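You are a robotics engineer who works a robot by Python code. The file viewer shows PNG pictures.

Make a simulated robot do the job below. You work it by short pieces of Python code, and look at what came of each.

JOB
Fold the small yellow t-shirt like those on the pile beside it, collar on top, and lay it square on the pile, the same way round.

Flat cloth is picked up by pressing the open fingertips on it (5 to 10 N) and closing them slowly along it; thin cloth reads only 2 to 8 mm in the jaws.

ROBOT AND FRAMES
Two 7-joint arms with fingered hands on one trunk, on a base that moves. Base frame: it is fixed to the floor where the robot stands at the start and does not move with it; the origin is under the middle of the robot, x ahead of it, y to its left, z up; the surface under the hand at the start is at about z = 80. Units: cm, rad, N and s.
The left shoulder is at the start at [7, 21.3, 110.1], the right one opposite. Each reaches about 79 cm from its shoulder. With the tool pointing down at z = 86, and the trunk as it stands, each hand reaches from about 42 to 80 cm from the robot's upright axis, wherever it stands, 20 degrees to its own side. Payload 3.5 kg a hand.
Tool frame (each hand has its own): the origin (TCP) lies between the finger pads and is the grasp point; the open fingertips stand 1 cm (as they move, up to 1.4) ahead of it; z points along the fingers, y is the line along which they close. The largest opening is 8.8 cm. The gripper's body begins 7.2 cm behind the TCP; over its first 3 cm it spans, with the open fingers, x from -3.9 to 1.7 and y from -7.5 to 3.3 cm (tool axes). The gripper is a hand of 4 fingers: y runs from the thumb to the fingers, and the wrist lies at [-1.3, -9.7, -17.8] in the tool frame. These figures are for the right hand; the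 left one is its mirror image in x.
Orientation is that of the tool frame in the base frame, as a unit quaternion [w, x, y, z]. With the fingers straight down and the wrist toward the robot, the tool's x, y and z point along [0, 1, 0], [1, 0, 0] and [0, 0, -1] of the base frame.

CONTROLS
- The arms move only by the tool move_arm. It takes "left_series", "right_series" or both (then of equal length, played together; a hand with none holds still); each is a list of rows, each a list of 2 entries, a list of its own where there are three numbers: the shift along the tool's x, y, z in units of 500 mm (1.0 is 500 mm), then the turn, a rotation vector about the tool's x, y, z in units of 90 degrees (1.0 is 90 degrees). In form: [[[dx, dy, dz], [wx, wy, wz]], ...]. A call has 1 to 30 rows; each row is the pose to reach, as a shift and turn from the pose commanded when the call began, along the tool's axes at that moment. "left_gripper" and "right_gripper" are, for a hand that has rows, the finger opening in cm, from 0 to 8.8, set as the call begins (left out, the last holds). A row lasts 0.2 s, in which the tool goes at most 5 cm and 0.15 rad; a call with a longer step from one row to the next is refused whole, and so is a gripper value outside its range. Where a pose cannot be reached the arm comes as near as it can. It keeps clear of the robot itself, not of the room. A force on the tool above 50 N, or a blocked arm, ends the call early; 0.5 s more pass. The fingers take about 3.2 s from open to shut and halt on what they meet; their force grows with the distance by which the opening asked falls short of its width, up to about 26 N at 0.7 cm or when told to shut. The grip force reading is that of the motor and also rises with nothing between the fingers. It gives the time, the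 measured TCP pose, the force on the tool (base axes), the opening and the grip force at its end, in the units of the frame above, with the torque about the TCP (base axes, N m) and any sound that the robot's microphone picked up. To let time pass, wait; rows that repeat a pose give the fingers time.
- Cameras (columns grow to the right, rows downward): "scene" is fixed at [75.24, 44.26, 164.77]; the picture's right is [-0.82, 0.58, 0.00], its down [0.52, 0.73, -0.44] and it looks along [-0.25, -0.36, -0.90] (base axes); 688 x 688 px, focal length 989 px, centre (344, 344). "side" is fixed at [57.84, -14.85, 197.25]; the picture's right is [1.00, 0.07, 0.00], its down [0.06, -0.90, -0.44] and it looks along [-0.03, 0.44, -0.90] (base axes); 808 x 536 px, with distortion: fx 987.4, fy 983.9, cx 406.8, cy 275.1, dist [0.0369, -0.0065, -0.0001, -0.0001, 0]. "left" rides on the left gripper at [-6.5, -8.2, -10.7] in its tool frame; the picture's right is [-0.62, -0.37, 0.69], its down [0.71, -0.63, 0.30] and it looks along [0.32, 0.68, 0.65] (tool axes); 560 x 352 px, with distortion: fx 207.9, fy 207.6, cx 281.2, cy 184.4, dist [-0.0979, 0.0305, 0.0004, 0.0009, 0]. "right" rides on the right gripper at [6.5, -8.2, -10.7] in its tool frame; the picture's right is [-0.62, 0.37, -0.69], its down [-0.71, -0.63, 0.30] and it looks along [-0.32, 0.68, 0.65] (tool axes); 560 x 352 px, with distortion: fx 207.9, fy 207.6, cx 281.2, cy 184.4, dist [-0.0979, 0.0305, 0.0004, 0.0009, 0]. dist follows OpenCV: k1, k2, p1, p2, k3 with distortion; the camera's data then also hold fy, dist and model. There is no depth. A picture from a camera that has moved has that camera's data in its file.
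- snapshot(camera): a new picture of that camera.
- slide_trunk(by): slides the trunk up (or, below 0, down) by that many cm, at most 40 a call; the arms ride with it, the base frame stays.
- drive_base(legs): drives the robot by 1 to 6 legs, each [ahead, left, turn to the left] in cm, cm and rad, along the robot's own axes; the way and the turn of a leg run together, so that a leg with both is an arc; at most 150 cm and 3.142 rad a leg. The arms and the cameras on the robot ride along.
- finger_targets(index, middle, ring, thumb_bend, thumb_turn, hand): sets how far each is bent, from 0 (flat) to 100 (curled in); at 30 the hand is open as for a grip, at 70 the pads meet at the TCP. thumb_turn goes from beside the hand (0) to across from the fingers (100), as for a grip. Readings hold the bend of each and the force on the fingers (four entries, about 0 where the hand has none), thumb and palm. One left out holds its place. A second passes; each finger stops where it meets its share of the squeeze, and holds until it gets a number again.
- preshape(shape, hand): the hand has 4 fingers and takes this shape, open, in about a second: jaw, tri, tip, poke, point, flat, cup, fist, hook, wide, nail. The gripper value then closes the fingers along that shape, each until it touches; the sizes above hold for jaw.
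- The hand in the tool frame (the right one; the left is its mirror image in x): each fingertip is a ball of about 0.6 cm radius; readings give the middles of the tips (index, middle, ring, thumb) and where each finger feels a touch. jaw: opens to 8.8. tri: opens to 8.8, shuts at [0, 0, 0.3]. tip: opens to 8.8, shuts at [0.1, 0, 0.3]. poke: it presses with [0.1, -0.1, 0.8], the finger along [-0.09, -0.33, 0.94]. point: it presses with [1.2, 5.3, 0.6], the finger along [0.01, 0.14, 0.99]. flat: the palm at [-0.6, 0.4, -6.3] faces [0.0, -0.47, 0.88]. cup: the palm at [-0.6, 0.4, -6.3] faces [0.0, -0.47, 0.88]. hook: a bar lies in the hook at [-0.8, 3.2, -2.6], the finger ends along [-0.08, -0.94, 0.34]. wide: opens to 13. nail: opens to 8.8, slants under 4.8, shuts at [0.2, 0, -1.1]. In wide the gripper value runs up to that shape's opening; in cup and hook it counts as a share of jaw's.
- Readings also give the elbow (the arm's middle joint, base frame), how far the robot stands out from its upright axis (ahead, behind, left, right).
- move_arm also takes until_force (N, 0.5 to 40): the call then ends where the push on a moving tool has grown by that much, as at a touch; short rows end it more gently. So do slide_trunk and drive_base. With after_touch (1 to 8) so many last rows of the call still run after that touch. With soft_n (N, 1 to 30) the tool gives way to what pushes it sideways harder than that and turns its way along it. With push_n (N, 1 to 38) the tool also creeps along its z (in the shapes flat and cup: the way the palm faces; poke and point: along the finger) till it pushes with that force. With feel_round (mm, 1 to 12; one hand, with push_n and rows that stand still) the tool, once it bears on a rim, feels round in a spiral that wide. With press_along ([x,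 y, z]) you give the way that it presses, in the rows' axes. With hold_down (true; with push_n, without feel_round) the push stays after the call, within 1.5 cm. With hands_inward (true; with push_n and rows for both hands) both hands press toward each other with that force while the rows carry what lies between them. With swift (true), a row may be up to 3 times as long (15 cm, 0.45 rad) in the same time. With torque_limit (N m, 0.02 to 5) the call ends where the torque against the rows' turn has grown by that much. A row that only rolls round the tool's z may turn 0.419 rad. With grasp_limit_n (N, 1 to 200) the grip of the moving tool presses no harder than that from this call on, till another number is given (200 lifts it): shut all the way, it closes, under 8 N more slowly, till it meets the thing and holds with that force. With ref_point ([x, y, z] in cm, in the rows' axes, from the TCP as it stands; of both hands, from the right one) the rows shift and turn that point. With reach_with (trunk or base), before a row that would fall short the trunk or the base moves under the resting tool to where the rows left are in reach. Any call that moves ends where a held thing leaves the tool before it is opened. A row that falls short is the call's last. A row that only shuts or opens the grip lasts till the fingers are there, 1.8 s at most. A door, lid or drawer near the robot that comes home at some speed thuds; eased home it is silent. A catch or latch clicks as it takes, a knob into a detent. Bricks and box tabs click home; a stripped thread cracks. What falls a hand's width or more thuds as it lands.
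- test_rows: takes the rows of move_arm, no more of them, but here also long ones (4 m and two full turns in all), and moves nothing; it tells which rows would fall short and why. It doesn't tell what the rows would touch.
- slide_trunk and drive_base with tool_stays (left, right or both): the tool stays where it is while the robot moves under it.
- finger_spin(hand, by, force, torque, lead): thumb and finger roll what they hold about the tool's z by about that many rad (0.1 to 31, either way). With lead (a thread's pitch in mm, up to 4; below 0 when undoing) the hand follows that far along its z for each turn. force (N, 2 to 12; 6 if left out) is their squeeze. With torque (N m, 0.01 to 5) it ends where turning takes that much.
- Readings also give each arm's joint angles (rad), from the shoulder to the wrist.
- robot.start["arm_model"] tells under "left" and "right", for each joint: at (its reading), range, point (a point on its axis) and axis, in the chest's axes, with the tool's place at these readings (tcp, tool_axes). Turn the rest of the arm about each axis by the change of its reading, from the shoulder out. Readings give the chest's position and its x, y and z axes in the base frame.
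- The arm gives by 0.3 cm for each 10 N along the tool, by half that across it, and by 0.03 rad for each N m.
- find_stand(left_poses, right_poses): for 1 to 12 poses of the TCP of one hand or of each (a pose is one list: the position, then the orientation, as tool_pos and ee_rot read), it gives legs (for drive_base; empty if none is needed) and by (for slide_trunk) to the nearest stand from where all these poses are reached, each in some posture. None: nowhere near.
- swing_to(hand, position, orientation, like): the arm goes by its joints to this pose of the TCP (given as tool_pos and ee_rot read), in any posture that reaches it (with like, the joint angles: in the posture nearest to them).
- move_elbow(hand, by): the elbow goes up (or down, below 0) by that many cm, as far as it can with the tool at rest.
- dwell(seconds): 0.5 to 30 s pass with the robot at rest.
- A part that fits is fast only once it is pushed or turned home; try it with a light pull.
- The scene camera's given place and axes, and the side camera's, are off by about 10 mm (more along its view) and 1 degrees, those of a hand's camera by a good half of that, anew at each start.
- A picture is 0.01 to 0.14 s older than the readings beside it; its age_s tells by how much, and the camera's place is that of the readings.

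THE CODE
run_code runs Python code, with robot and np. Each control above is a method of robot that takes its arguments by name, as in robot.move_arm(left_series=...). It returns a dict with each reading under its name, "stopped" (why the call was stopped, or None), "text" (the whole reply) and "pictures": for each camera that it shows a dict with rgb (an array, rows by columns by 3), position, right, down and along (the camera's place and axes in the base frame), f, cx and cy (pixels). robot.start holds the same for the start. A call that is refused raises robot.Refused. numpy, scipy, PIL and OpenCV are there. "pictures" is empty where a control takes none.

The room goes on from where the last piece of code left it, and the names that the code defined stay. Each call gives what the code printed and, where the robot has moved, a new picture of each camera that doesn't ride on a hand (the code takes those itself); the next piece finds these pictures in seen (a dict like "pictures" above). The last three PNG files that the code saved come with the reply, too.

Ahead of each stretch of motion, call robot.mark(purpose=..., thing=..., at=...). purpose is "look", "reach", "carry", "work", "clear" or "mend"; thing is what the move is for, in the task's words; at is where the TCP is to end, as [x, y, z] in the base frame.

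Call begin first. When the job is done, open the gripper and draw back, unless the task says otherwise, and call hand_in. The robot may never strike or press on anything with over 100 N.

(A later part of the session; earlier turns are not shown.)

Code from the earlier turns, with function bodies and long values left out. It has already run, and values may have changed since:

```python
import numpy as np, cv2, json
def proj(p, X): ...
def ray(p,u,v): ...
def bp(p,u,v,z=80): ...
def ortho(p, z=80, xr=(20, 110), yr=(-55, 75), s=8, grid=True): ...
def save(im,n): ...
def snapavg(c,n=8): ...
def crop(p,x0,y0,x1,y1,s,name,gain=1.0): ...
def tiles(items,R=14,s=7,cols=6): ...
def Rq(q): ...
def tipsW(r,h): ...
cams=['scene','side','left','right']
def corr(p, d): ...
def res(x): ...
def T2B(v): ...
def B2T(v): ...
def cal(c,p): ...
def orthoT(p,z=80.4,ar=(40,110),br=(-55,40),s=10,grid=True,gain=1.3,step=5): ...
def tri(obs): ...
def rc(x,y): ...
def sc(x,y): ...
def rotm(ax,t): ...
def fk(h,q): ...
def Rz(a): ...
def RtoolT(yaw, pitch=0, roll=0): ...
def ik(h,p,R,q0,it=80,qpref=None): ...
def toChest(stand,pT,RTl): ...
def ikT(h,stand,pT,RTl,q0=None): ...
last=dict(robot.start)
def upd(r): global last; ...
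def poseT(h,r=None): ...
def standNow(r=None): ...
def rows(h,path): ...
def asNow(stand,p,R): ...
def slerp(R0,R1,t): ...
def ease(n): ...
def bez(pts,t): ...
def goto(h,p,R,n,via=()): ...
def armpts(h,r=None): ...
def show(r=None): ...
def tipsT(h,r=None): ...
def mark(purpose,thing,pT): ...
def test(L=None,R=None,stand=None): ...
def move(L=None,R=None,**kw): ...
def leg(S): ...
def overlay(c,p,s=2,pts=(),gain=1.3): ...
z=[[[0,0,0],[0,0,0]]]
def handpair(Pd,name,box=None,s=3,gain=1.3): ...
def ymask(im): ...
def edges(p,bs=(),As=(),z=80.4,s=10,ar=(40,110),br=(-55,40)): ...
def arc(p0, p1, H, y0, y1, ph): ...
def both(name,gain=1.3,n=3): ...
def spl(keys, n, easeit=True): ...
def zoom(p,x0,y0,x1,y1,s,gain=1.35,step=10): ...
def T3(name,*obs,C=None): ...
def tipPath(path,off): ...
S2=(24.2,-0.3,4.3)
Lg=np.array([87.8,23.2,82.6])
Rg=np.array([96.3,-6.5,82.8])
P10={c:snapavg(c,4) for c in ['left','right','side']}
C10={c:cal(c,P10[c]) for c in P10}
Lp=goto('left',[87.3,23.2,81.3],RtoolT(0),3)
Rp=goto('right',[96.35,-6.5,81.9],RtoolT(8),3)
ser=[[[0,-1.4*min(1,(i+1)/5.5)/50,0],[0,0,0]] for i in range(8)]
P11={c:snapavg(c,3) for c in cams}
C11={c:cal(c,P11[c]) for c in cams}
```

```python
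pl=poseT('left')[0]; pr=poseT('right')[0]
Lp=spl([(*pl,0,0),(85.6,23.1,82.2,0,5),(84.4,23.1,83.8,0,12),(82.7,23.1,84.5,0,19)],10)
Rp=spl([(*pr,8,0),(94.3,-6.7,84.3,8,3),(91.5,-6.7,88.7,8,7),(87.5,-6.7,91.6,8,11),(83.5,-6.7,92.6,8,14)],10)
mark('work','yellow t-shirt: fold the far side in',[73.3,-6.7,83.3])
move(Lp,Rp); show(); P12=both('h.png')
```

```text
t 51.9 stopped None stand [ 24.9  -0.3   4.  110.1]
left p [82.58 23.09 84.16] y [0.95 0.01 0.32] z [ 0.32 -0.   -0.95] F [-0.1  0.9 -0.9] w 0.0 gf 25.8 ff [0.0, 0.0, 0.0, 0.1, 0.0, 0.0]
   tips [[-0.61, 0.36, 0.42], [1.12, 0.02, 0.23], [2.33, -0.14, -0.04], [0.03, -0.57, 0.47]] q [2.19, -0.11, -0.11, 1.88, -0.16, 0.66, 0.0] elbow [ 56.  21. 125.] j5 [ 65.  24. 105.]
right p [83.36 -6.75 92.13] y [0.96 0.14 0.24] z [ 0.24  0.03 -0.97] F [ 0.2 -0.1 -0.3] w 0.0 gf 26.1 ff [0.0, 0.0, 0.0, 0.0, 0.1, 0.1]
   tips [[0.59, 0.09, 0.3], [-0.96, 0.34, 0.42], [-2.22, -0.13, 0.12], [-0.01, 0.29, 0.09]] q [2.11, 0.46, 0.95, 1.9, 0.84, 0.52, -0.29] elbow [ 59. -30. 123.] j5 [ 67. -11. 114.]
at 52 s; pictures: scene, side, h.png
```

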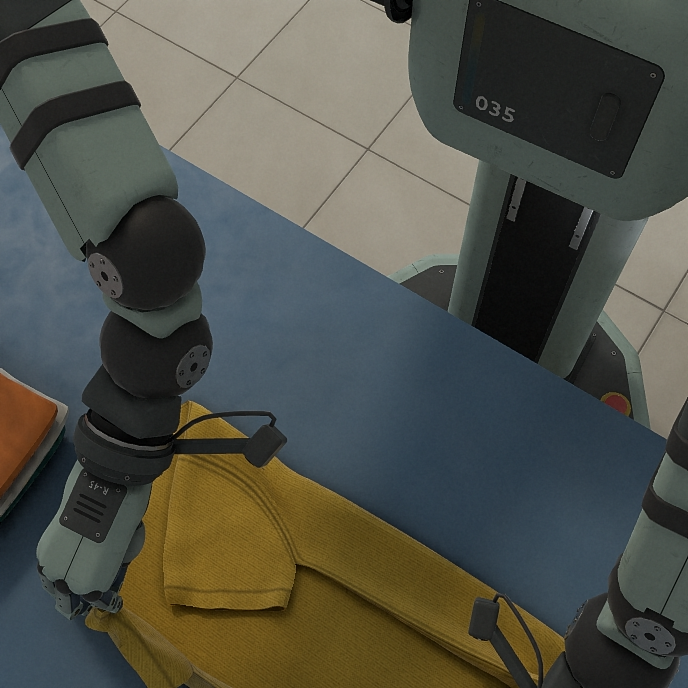

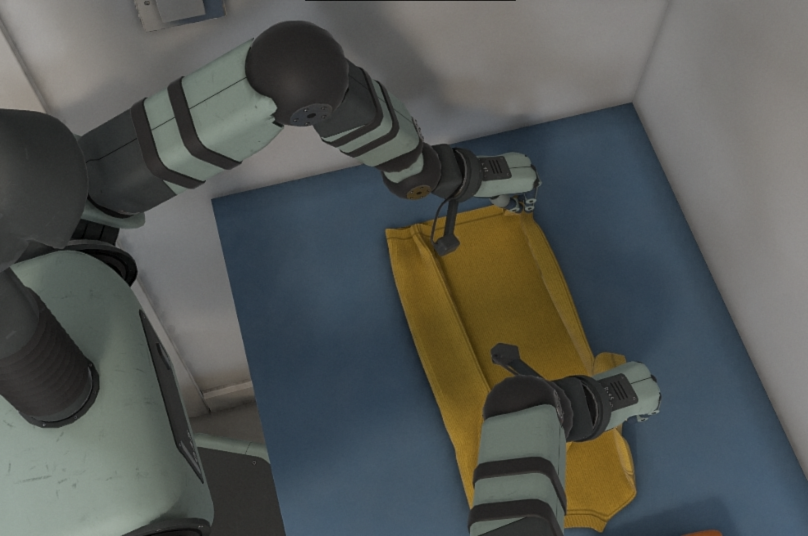

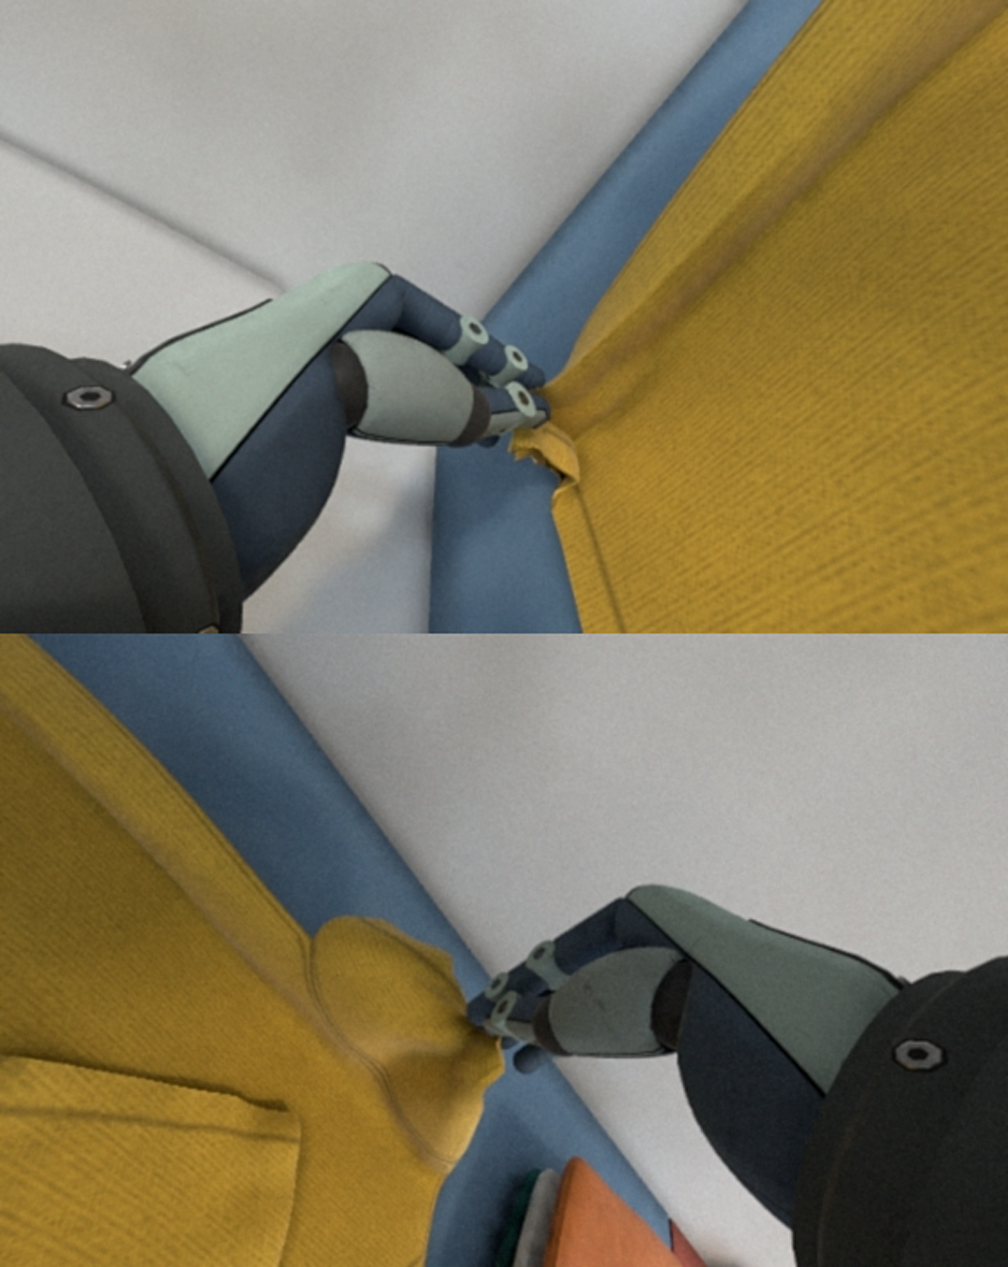

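```python
pl=poseT('left')[0]; pr=poseT('right')[0]
Lp=spl([(*pl,0,19),(81.0,23.1,83.9,0,29),(79.5,23.1,82.7,0,42)],10)
Rp=spl([(*pr,8,14),(77.8,-6.7,90.2,8,20),(74.7,-6.7,86.7,8,26),(73.2,-6.7,83.5,8,30)],10)
tt=test(Lp,Rp)['text'].split('\n')[0]; print(tt)
if tt.startswith('every'):
    move(Lp,Rp); show(); P13=both('h.png')
    sd=cal('side',snapavg('side',2)); sn=cal('scene',snapavg('scene',2))
    edges(sd,bs=(25,24,20,15,10,5,0,-5,-8,-12,-14),z=80.8); edges(sn,bs=(15,10,5,0,-5,-10,-14),z=80.8)
    save(orthoT(sd,z=80.8,ar=(58,92),br=(-22,32),s=20,step=2),'o1.png')
```

```text
every row is in reach
t 55.1 stopped None stand [ 24.9  -0.3   4.  110. ]
left p [79.55 23.18 82.58] y [ 0.74 -0.    0.67] z [ 0.67 -0.   -0.74] F [-0.2  1.7 -1.5] w 0.0 gf 26.5 ff [0.0, 0.0, 0.1, 0.0, 0.1, 0.0]
   tips [[-0.68, 0.45, 0.37], [1.12, 0.02, 0.23], [2.33, -0.14, -0.04], [0.03, -0.57, 0.47]] q [1.95, -0.16, -0.19, 2.0, -0.32, 1.42, -0.09] elbow [ 58.  20. 118.] j5 [60. 25. 97.]
right p [73.34 -6.63 83.62] y [0.86 0.12 0.5 ] z [ 0.5   0.06 -0.87] F [ 0.   0.3 -0.1] w 0.0 gf 26.7 ff [0.0, 0.0, 0.0, 0.0, 0.1, 0.0]
   tips [[0.59, 0.09, 0.3], [-0.88, 0.27, 0.43], [-2.22, -0.13, 0.12], [-0.01, 0.29, 0.09]] q [1.97, -0.39, 0.4, 2.24, 1.48, 1.07, 1.42] elbow [ 58.  -7. 118.] j5 [52. -4. 96.]
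  b=25.0: a 65.4..82.5;  b=24.0: a 66.0..82.9;  b=20.0: a 64.8..83.1;  b=15.0: a 64.8..83.2;  b=10.0: a 68.6..83.4;  b=5.0: a 69.4..83.5;  b=0.0: a 65.3..83.6;  b=-5.0: a 76.4..83.5;  b=-8.0: a 76.3..83.5;  b=-12.0: a 65.3..83.2;  b=-14.0: a 65.3..83.1;
  b=15.0: a 64.5..74.1;  b=10.0: a 64.6..77.5;  b=5.0: a 64.8..80.9;  b=0.0: a 65.0..83.3;  b=-5.0: a 65.5..83.3;  b=-10.0: a 74.3..83.2;  b=-14.0: a 70.2..83.0;
at 55 s; pictures: scene, side, h.png, o1.png
```

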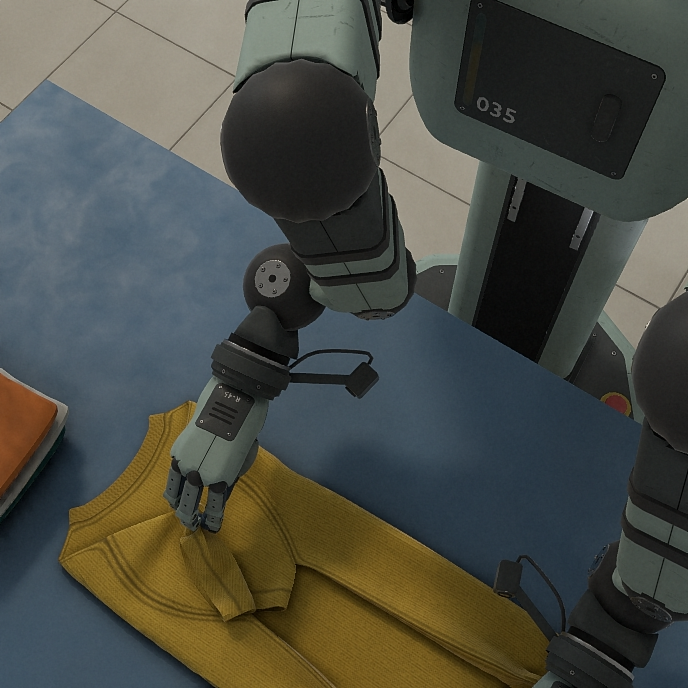

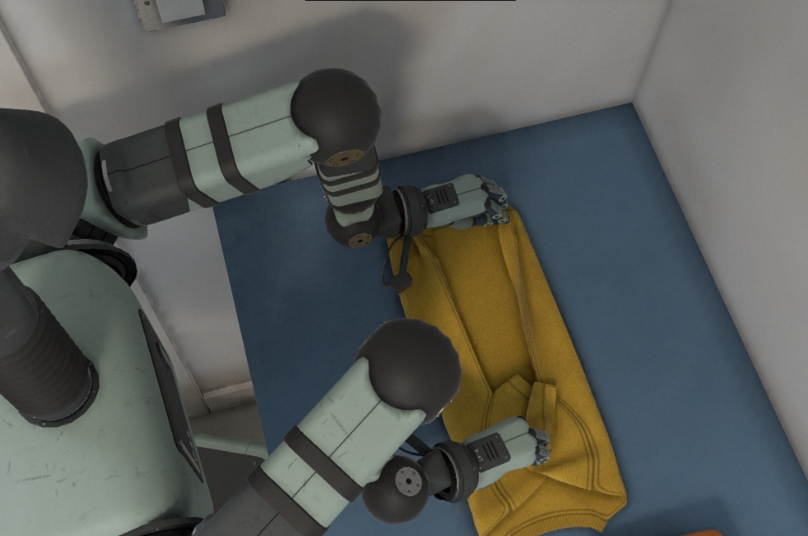

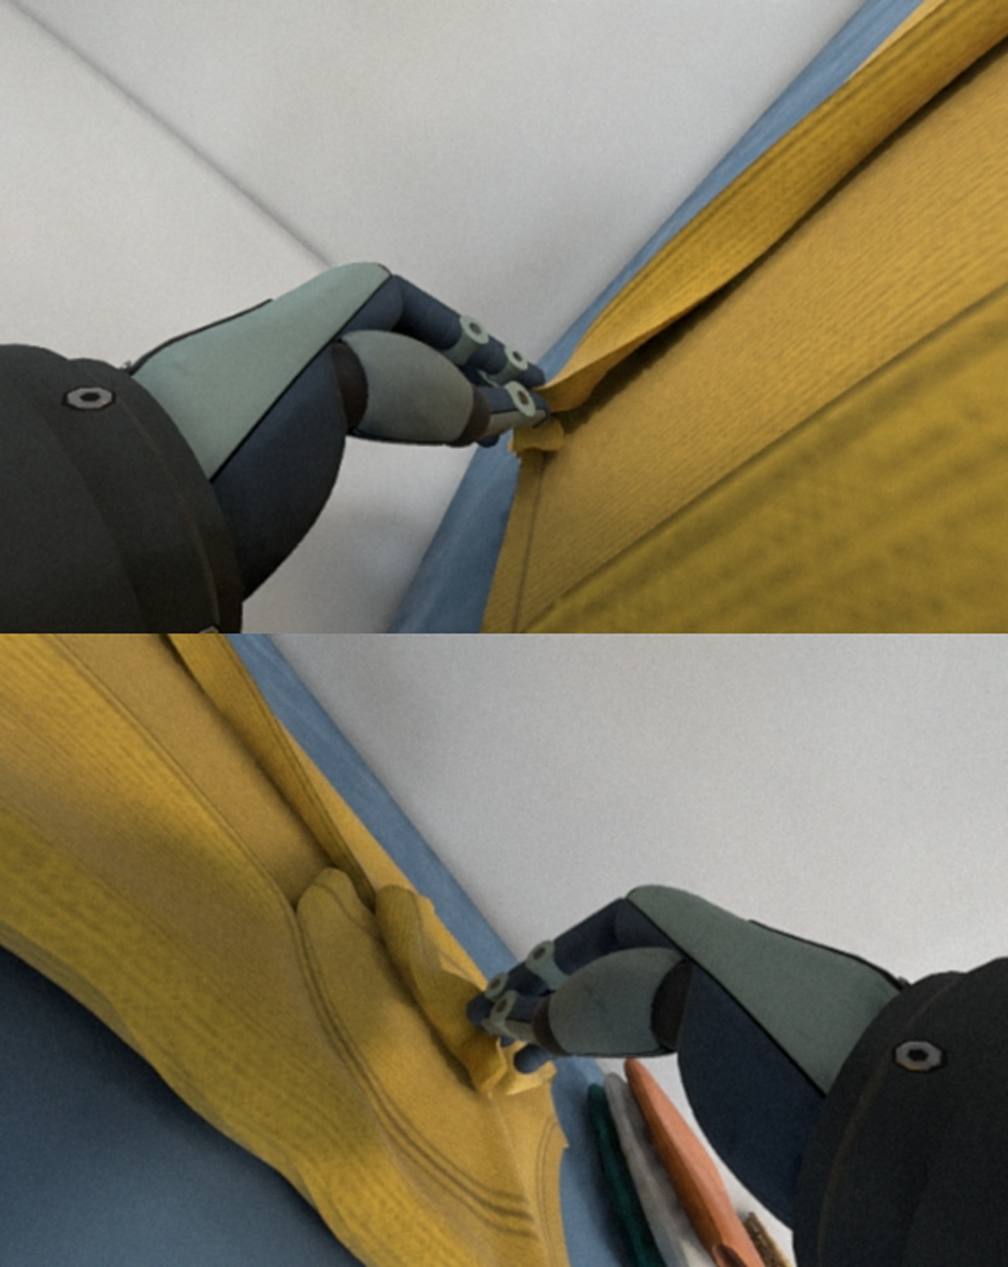

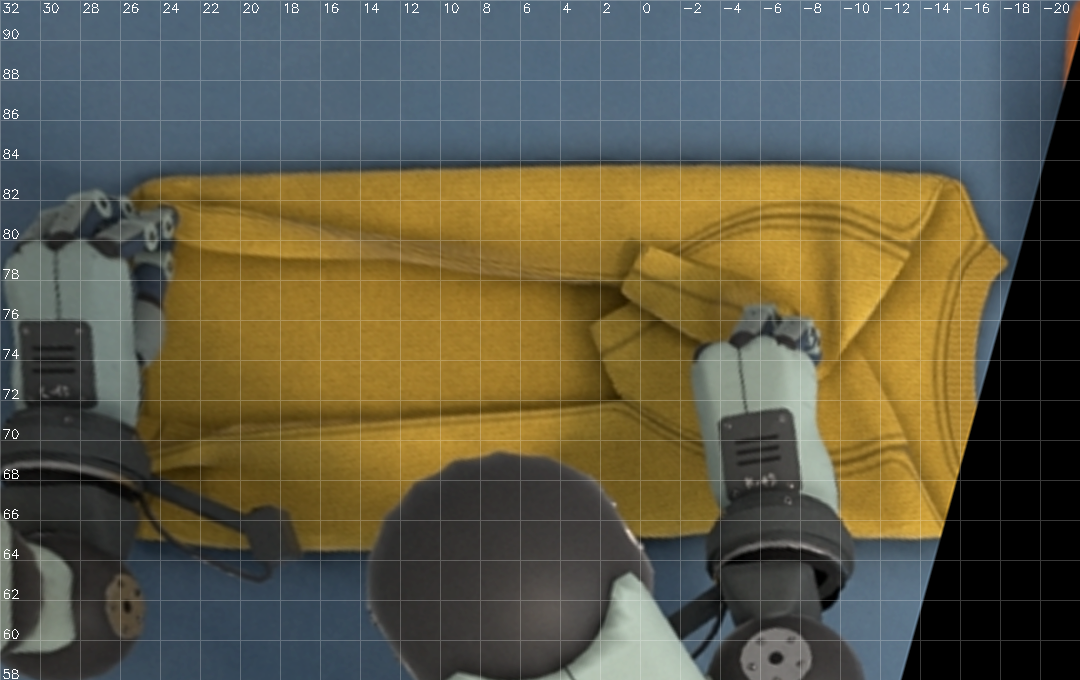

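```python
pr=poseT('right')[0]; pl=poseT('left')[0]
Rp=spl([(*pr,8,30),(72.3,-6.5,83.4,9,24)],3); Lp=spl([(*pl,0,42),(79.2,23.18,82.5,0,42)],3)
move(Lp,Rp)
mark('clear','yellow t-shirt: let go of the far side',[79.5,23.2,83.8])
ser=[[[0,1.0*min(1,(i+1)/5)/50,-0.6*min(1,(i+1)/5)/50],[0,0,0]] for i in range(6)]
upd(robot.move_arm(left_series=ser,right_series=ser,left_gripper=3.4,right_gripper=3.4))
pr=poseT('right')[0]; pl=poseT('left')[0]
Lp=spl([(*pl,0,42),(79.2,23.1,84.6,0,22),(80.2,22.8,84.4,0,0)],8)
Rp=spl([(*pr,9,24),(74.5,-5.5,86.3,7,12),(79.3,-3.3,85.3,5,0)],8)
mark('work','yellow t-shirt: smooth the far flap flat',[79.3,-3.3,85.3])
move(Lp,Rp); show(); P14=both('h.png')
sd=cal('side',snapavg('side',2)); sn=cal('scene',snapavg('scene',2))
save(orthoT(sd,z=81.3,ar=(58,92),br=(-22,32),s=20,step=2),'o1.png')
save(orthoT(sn,z=81.3,ar=(58,92),br=(-22,32),s=20,step=2),'o2.png')
```

```text
t 60.6 stopped None stand [ 24.9  -0.3   4.  110.1]
left p [80.25 22.76 84.49] y [ 1.   -0.01  0.01] z [ 0.01 -0.   -1.  ] F [-0.1  0.1 -0.2] w 3.53 gf 0.1 ff [0.1, 0.0, 0.1, 0.1, 0.0, 0.0]
   tips [[-0.58, 2.4, 0.38], [0.93, 2.33, 0.32], [2.3, 2.32, -0.06], [0.0, -2.34, 0.13]] q [2.28, -0.14, -0.13, 1.81, -0.19, 0.19, 0.03] elbow [ 54.  20. 127.] j5 [ 67.  24. 109.]
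right p [79.36 -3.25 85.29] y [ 1.    0.08 -0.  ] z [-0.  0. -1.] F [0. 0. 0.] w 3.38 gf 0.2 ff [0.0, 0.0, 0.1, 0.1, 0.0, 0.0]
   tips [[0.48, 2.28, 0.41], [-0.94, 2.25, 0.2], [-2.28, 2.44, -0.01], [0.07, -2.39, 0.22]] q [2.23, 0.02, 0.56, 1.84, 0.57, 0.22, 0.12] elbow [ 58. -18. 126.] j5 [ 66.  -6. 110.]
at 61 s; pictures: scene, side, h.png, o1.png, o2.png
```

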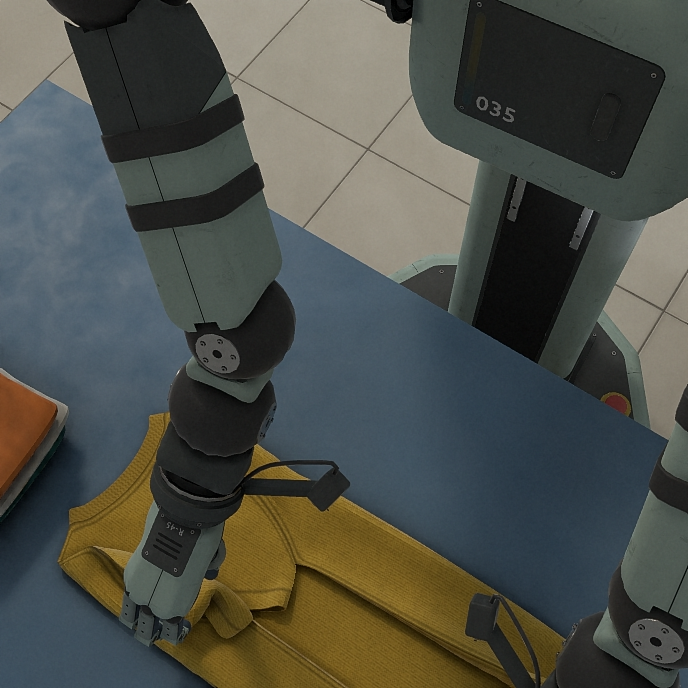

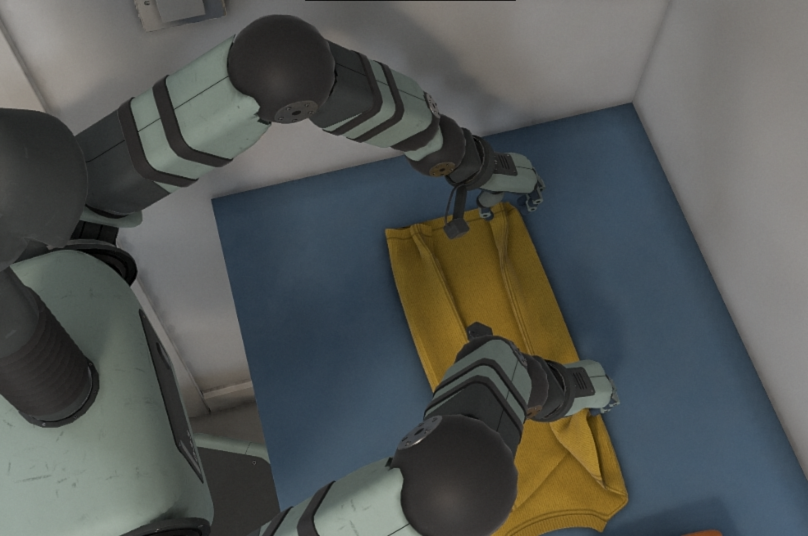

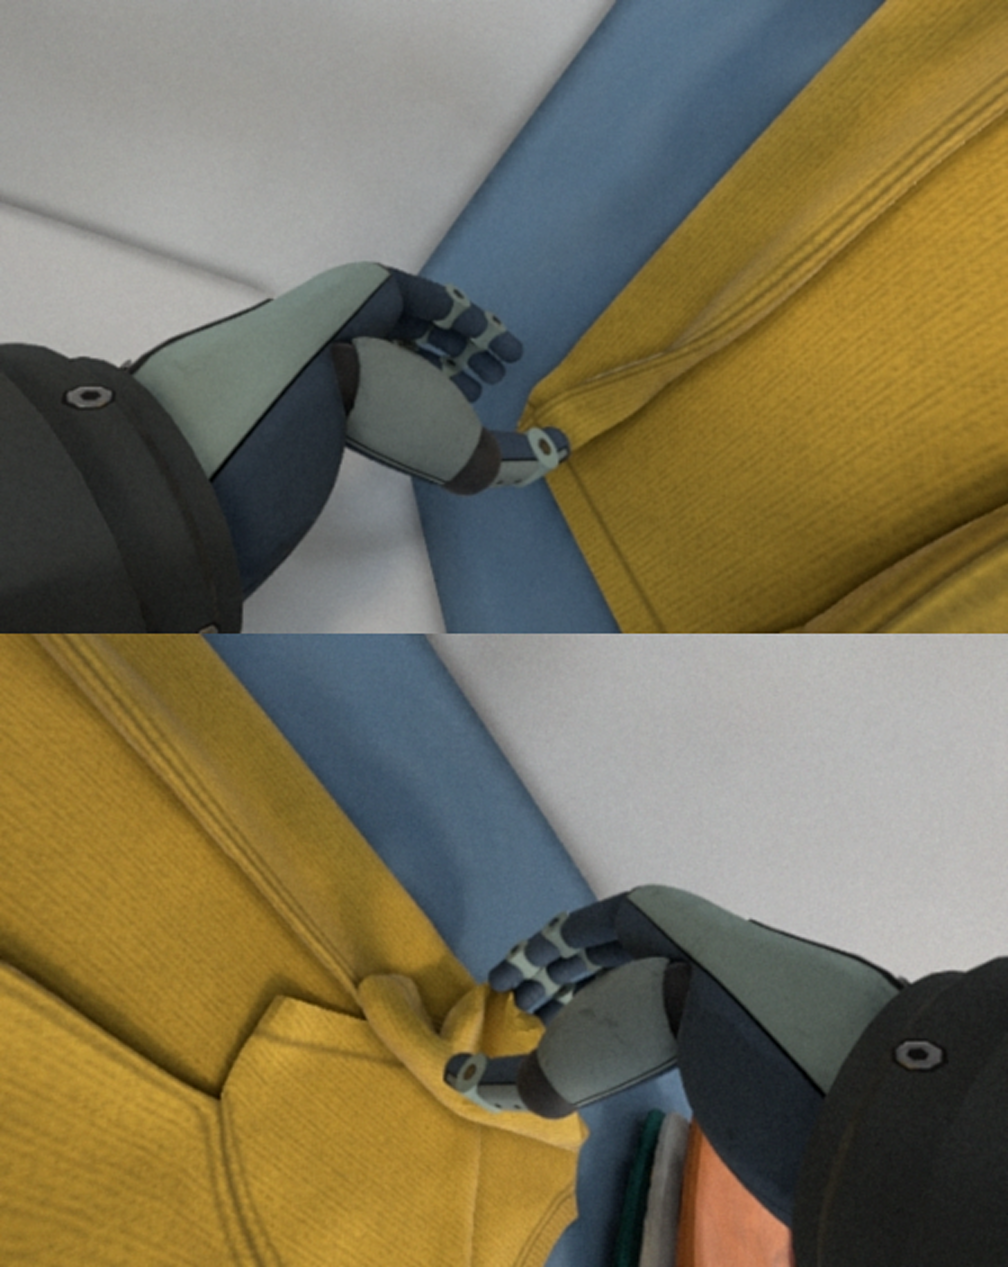

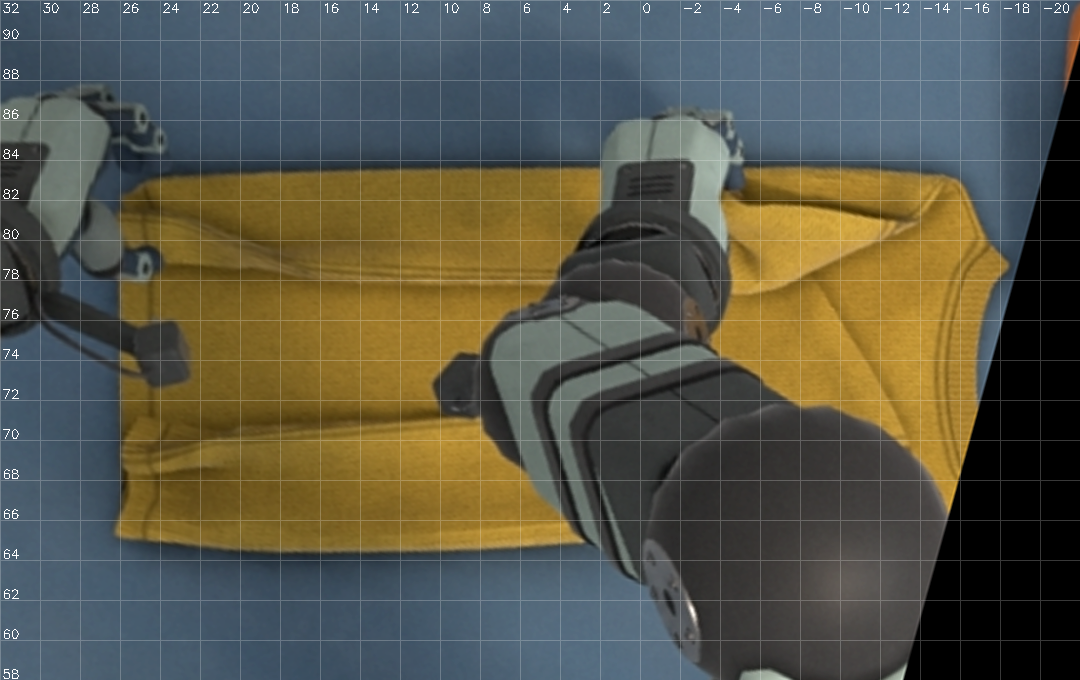

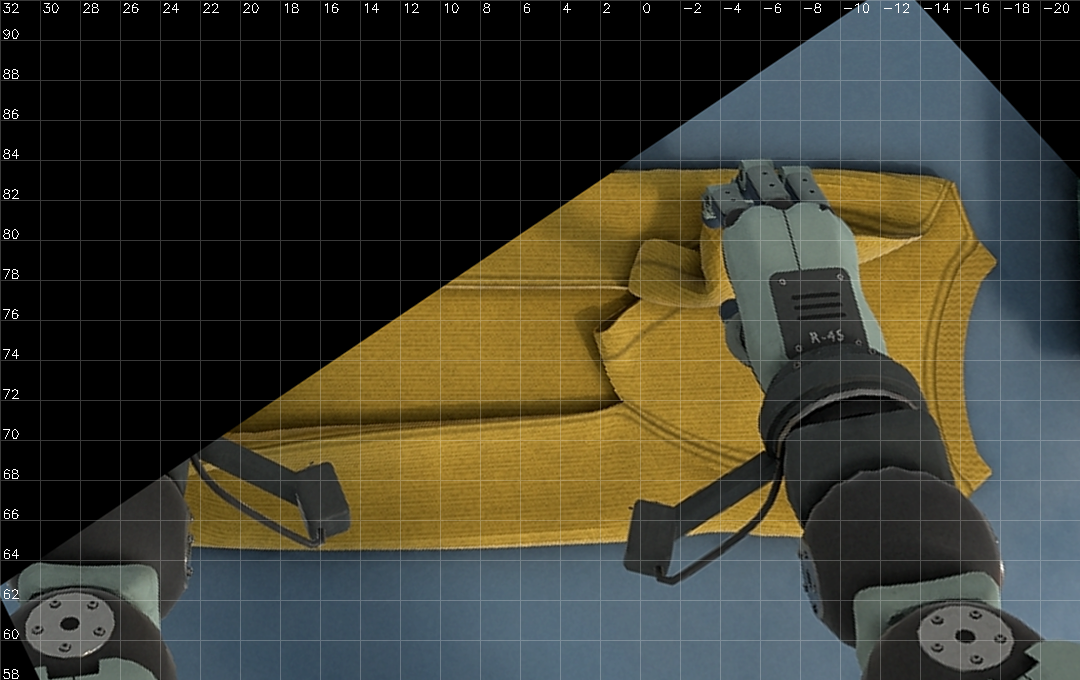

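```python
P14={c:snapavg(c,10) for c in cams}; C14={c:cal(c,P14[c]) for c in cams}
save(zoom(P14['right'],180,140,350,310,6,gain=1.6),'z1.png')
save(np.hstack([zoom(P14['scene'],60,510,270,688,4,step=20),zoom(P14['side'],530,358,648,536,4)]),'z2.png')
print(tipsT('right').round(1)); print(last['text'])
```

```text
[[81.6 -2.6 84.9]
 [81.7 -4.  85.1]
 [82.  -5.3 85.3]
 [77.  -3.4 85.1]]
t: 60.6
left_tool_pos: [67.24, 49.36, 84.49]
left_ee_rot: [0.003, 0.574, 0.819, 0.002]
left_contact_force: [-0.1, 0.1, -0.2]
left_moment: [-0.01, -0.04, -0.01]
left_gripper_width: 3.53
left_gripper_force: 0.1
left_shape: jaw
left_bend: [54.0, 54.0, 54.0, 55.0, 100.0]
left_finger forces: [0.1, 0.0, 0.1, 0.1, 0.0, 0.0]
left_fingertips: [[-0.58, 2.4, 0.38], [0.93, 2.33, 0.32], [2.3, 2.32, -0.06], [0.0, -2.34, 0.13]]
left_joint angles: [2.276, -0.136, -0.129, 1.81, -0.192, 0.194, 0.026]
left_elbow: [44.0, 37.7, 126.91]
right_tool_pos: [75.5, 24.68, 85.29]
right_ee_rot: [-0.002, 0.535, 0.845, 0.001]
right_contact_force: [0.0, 0.0, 0.0]
right_moment: [0.0, -0.01, 0.0]
right_gripper_width: 3.38
right_gripper_force: 0.2
right_shape: jaw
right_bend: [55.0, 54.0, 54.0, 54.0, 100.0]
right_finger forces: [0.0, 0.0, 0.1, 0.1, 0.0, 0.0]
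right_fingertips: [[0.48, 2.28, 0.41], [-0.94, 2.25, 0.2], [-2.28, 2.44, -0.01], [0.07, -2.39, 0.22]]
right_joint angles: [2.231, 0.023, 0.559, 1.836, 0.567, 0.215, 0.115]
right_elbow: [60.69, 3.39, 126.29]
left joints allow a turn about the tool's z of: [1.745, -0.873]
right joints allow a turn about the tool's z of: [1.222, -2.967]
trunk travel left (down, up): [-66.4, 17.6]
robot x, y, heading: [23.43, 8.43, 0.427]
stands out: [63.0, 26.0, 27.0, 28.0]
chest position: [23.5, 8.72, 110.13]
chest axes: [[0.907, 0.421, -0.0036], [-0.421, 0.907, -0.0002], [0.0032, 0.0017, 1.0]]
at 61 s; pictures: z1.png, z2.png
```

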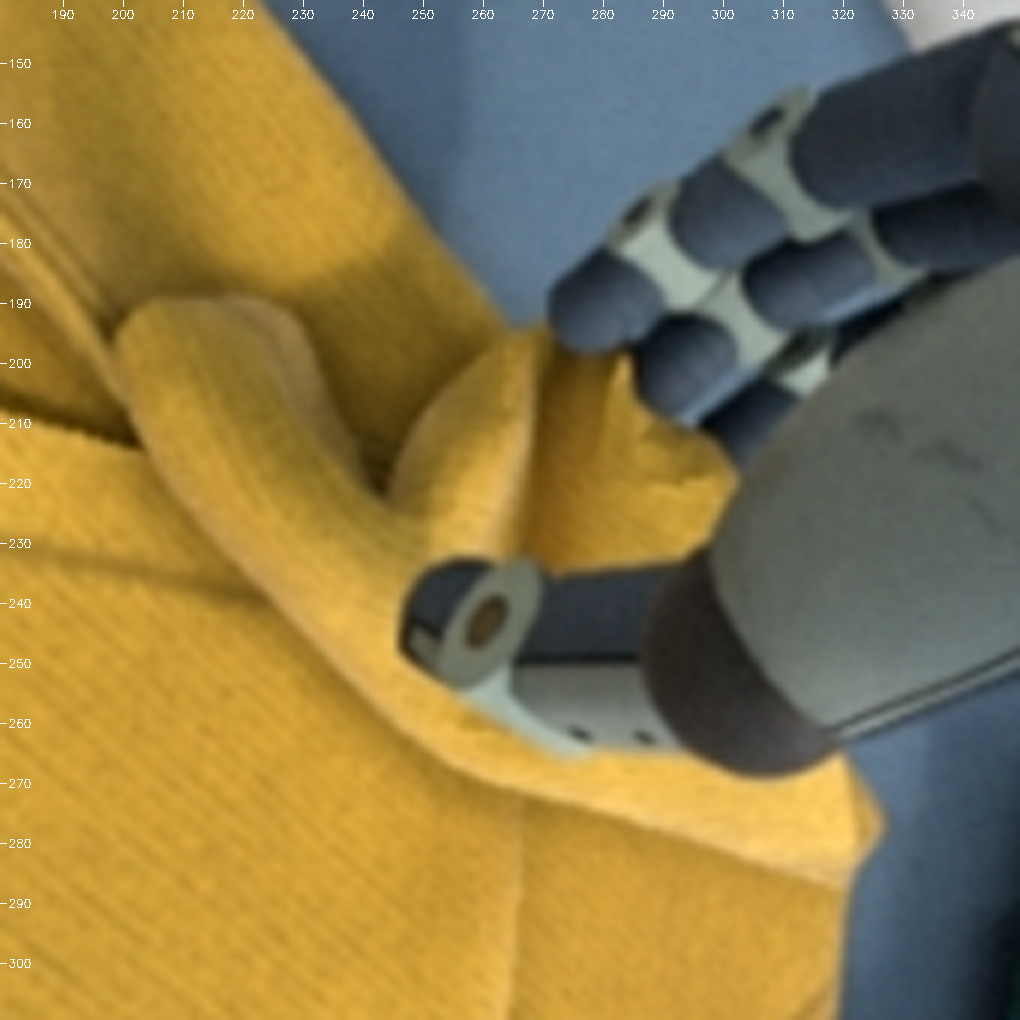

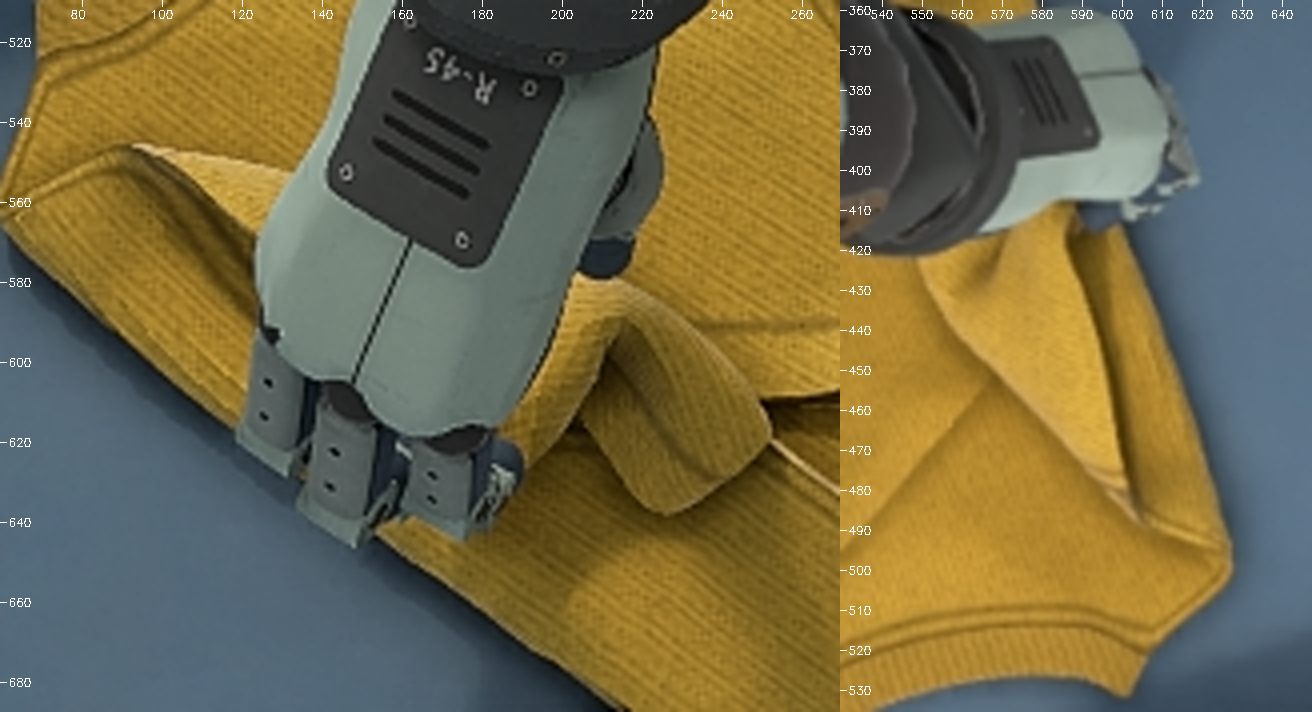

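```python
pr=poseT('right')[0]; pl=poseT('left')[0]
Rp=spl([(*pr,5,0),(75.5,-4.8,87.0,5,0),(71,-6.2,86,5,0),(68.8,-6.6,83.9,5,0)],15)
Lp=spl([(*pl,0,0),(80.0,22.8,82.4,0,-4),(78.6,22.7,81.55,0,-6),(76,22.6,81.4,0,-6),(73.6,22.5,81.6,0,-6),(72.3,22,83.5,0,-4),(72,20.5,86.5,0,0)],15)
tt=test(Lp,Rp)['text'].split('\n')[0]; print(tt)
mark('mend','yellow t-shirt: lay the far sleeve straight and free it from the fingers',Rp[-1][0])
if tt.startswith('every'):
    move(Lp,Rp)
    upd(robot.finger_targets(hand='right',index=32)); show()
    P15={c:snapavg(c,6) for c in cams}; C15={c:cal(c,P15[c]) for c in cams}
    save(zoom(P15['right'],160,110,350,310,5,gain=1.6),'z1.png')
    save(orthoT(C15['side'],z=81.3,ar=(58,92),br=(-22,32),s=20,step=2),'o1.png')
    save(orthoT(C15['scene'],z=81.3,ar=(58,92),br=(-22,32),s=20,step=2),'o2.png')
```

```text
every row is in reach
t 65.4 stopped None stand [ 24.9  -0.3   4.  110.1]
left p [72.01 20.51 86.46] y [ 1.    0.01 -0.01] z [-0.01  0.   -1.  ] F [-0.1  0.4 -0.4] w 3.53 gf 0.1 ff [0.0, 0.1, 0.0, 0.0, 0.0, 0.1]
   tips [[-0.58, 2.4, 0.38], [0.93, 2.33, 0.32], [2.3, 2.32, -0.06], [0.0, -2.34, 0.13]] q [2.48, -0.15, -0.02, 2.17, -0.11, 0.34, 0.05] elbow [ 50.  19. 131.] j5 [ 60.  21. 111.]
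right p [68.79 -6.69 83.87] y [ 1.    0.08 -0.  ] z [-0.  0. -1.] F [0.1 0.2 0.3] w 5.17 gf 0.0 ff [0.0, 0.0, 0.0, 0.0, 0.1, 0.0]
   tips [[0.44, 4.29, 0.47], [-0.94, 2.25, 0.2], [-2.28, 2.44, -0.01], [0.07, -2.39, 0.22]] q [2.32, 0.03, 0.57, 2.28, 0.65, 0.49, 0.38] elbow [ 57. -18. 128.] j5 [ 58.  -8. 109.]
at 65 s; pictures: scene, side, z1.png, o1.png, o2.png
```

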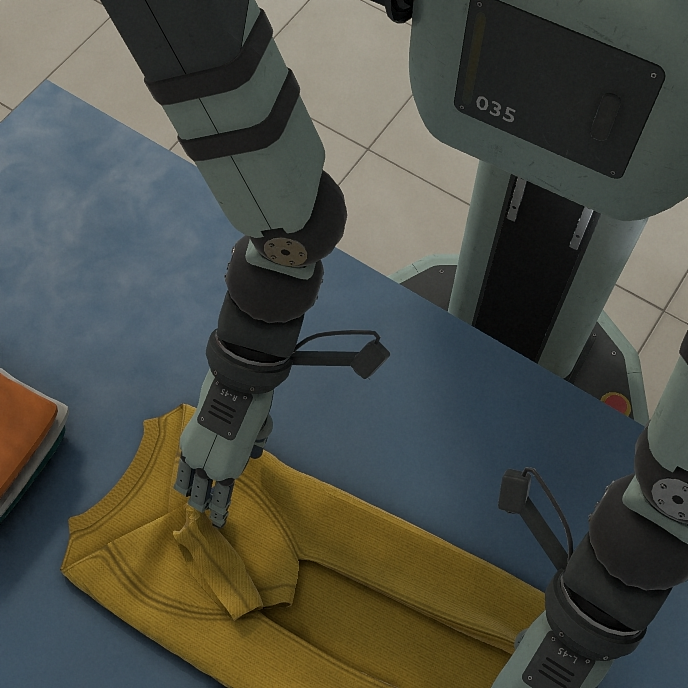

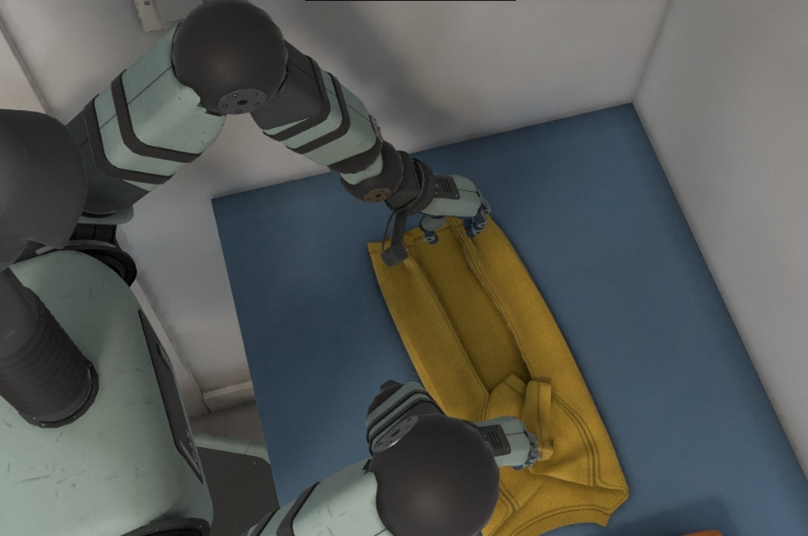

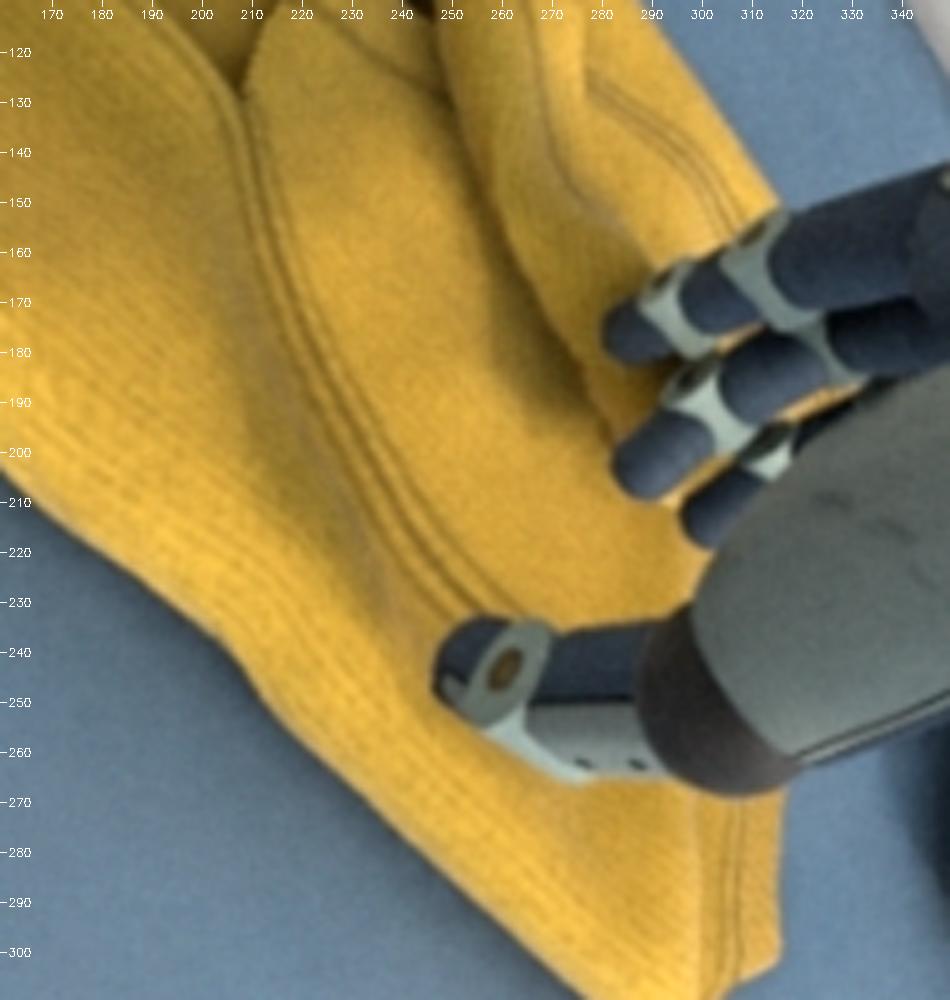

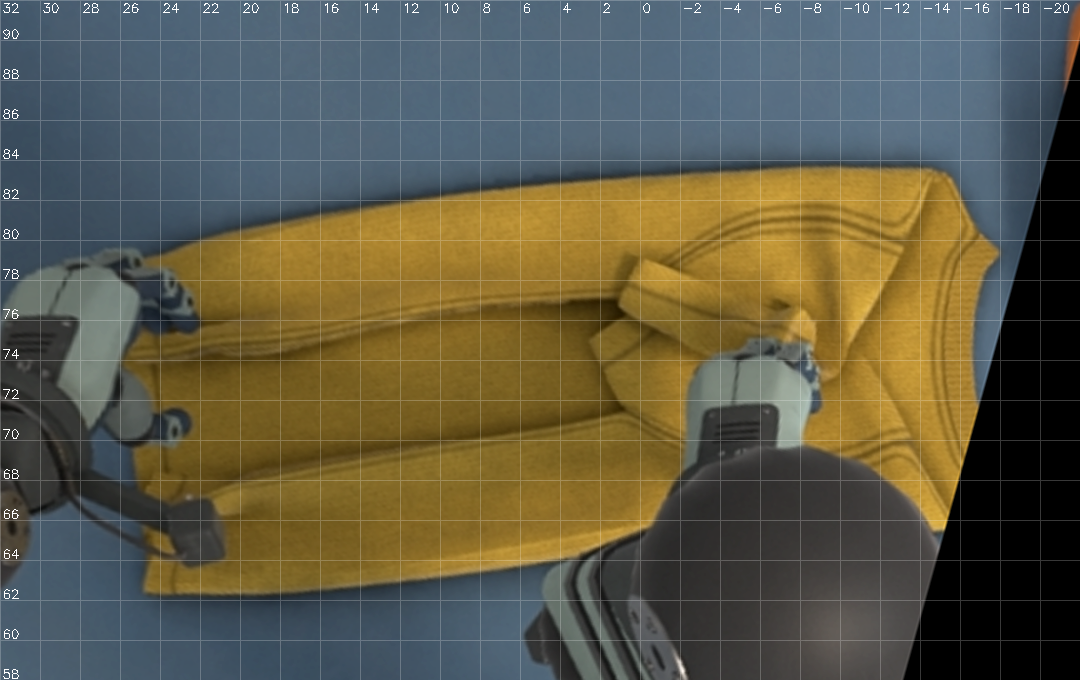

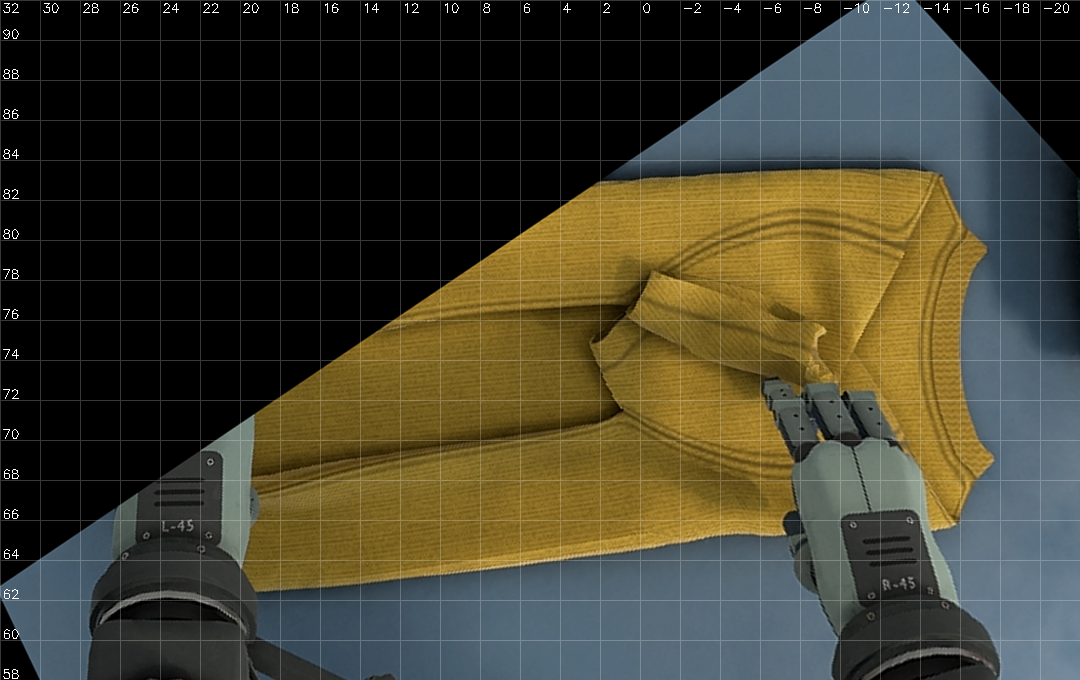

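```python
pr=poseT('right')[0]
back=spl([(*pr,5,0),(70.5,-6.3,86.5,0,0),(77,-5.3,86.8,-12,0),(80.4,-4.8,84.2,-18,3)],10)
fw=spl([(80.4,-4.8,84.2,-18,3),(79.8,-4.6,82.85,-18,3),(77.5,-3.9,82.55,-18,1),(73,-2.6,82.5,-16,0),(69,-1.5,82.5,-12,0),(66.8,-1.2,83.4,-8,0),(66,-2,86.5,0,0)],18)
tt=test(None,back+fw)['text'].split('\n')[0]; print(tt)
mark('work','yellow t-shirt: smooth the far sleeve flat',fw[-1][0])
if tt.startswith('every'):
    move(None,back+fw,right_gripper=2.6); show()
    P15={c:snapavg(c,6) for c in cams}; C15={c:cal(c,P15[c]) for c in cams}
    save(zoom(P15['right'],60,0,400,330,3,gain=1.5,step=20),'z1.png')
    save(orthoT(C15['side'],z=81.0,ar=(58,92),br=(-22,32),s=20,step=2),'o1.png')
    save(orthoT(C15['scene'],z=81.0,ar=(58,92),br=(-22,32),s=20,step=2),'o2.png')
```

```text
every row is in reach
t 71.4 stopped None stand [ 24.9  -0.3   4.  110.1]
left p [72.   20.52 86.46] y [ 1.    0.01 -0.01] z [-0.01 -0.   -1.  ] F [-0.   0.4 -0.2] w 3.53 gf 0.1 ff [0.0, 0.0, 0.0, 0.0, 0.0, 0.1]
   tips [[-0.58, 2.4, 0.38], [0.93, 2.33, 0.32], [2.3, 2.32, -0.06], [0.0, -2.34, 0.13]] q [2.48, -0.15, -0.02, 2.17, -0.11, 0.34, 0.05] elbow [ 50.  19. 131.] j5 [ 60.  21. 111.]
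right p [65.95 -1.96 86.52] y [1.   0.01 0.  ] z [ 0. -0. -1.] F [-0.1  0.3 -0.2] w 2.66 gf 0.1 ff [0.1, 0.0, 0.1, 0.0, 0.1, 0.1]
   tips [[0.46, 1.9, 0.29], [-0.95, 1.88, 0.35], [-2.27, 1.98, 0.03], [0.03, -2.03, 0.24]] q [2.35, -0.08, 0.84, 2.28, 0.93, 0.32, 0.69] elbow [ 55. -15. 129.] j5 [ 53.  -2. 111.]
at 72 s; pictures: scene, side, z1.png, o1.png, o2.png
```

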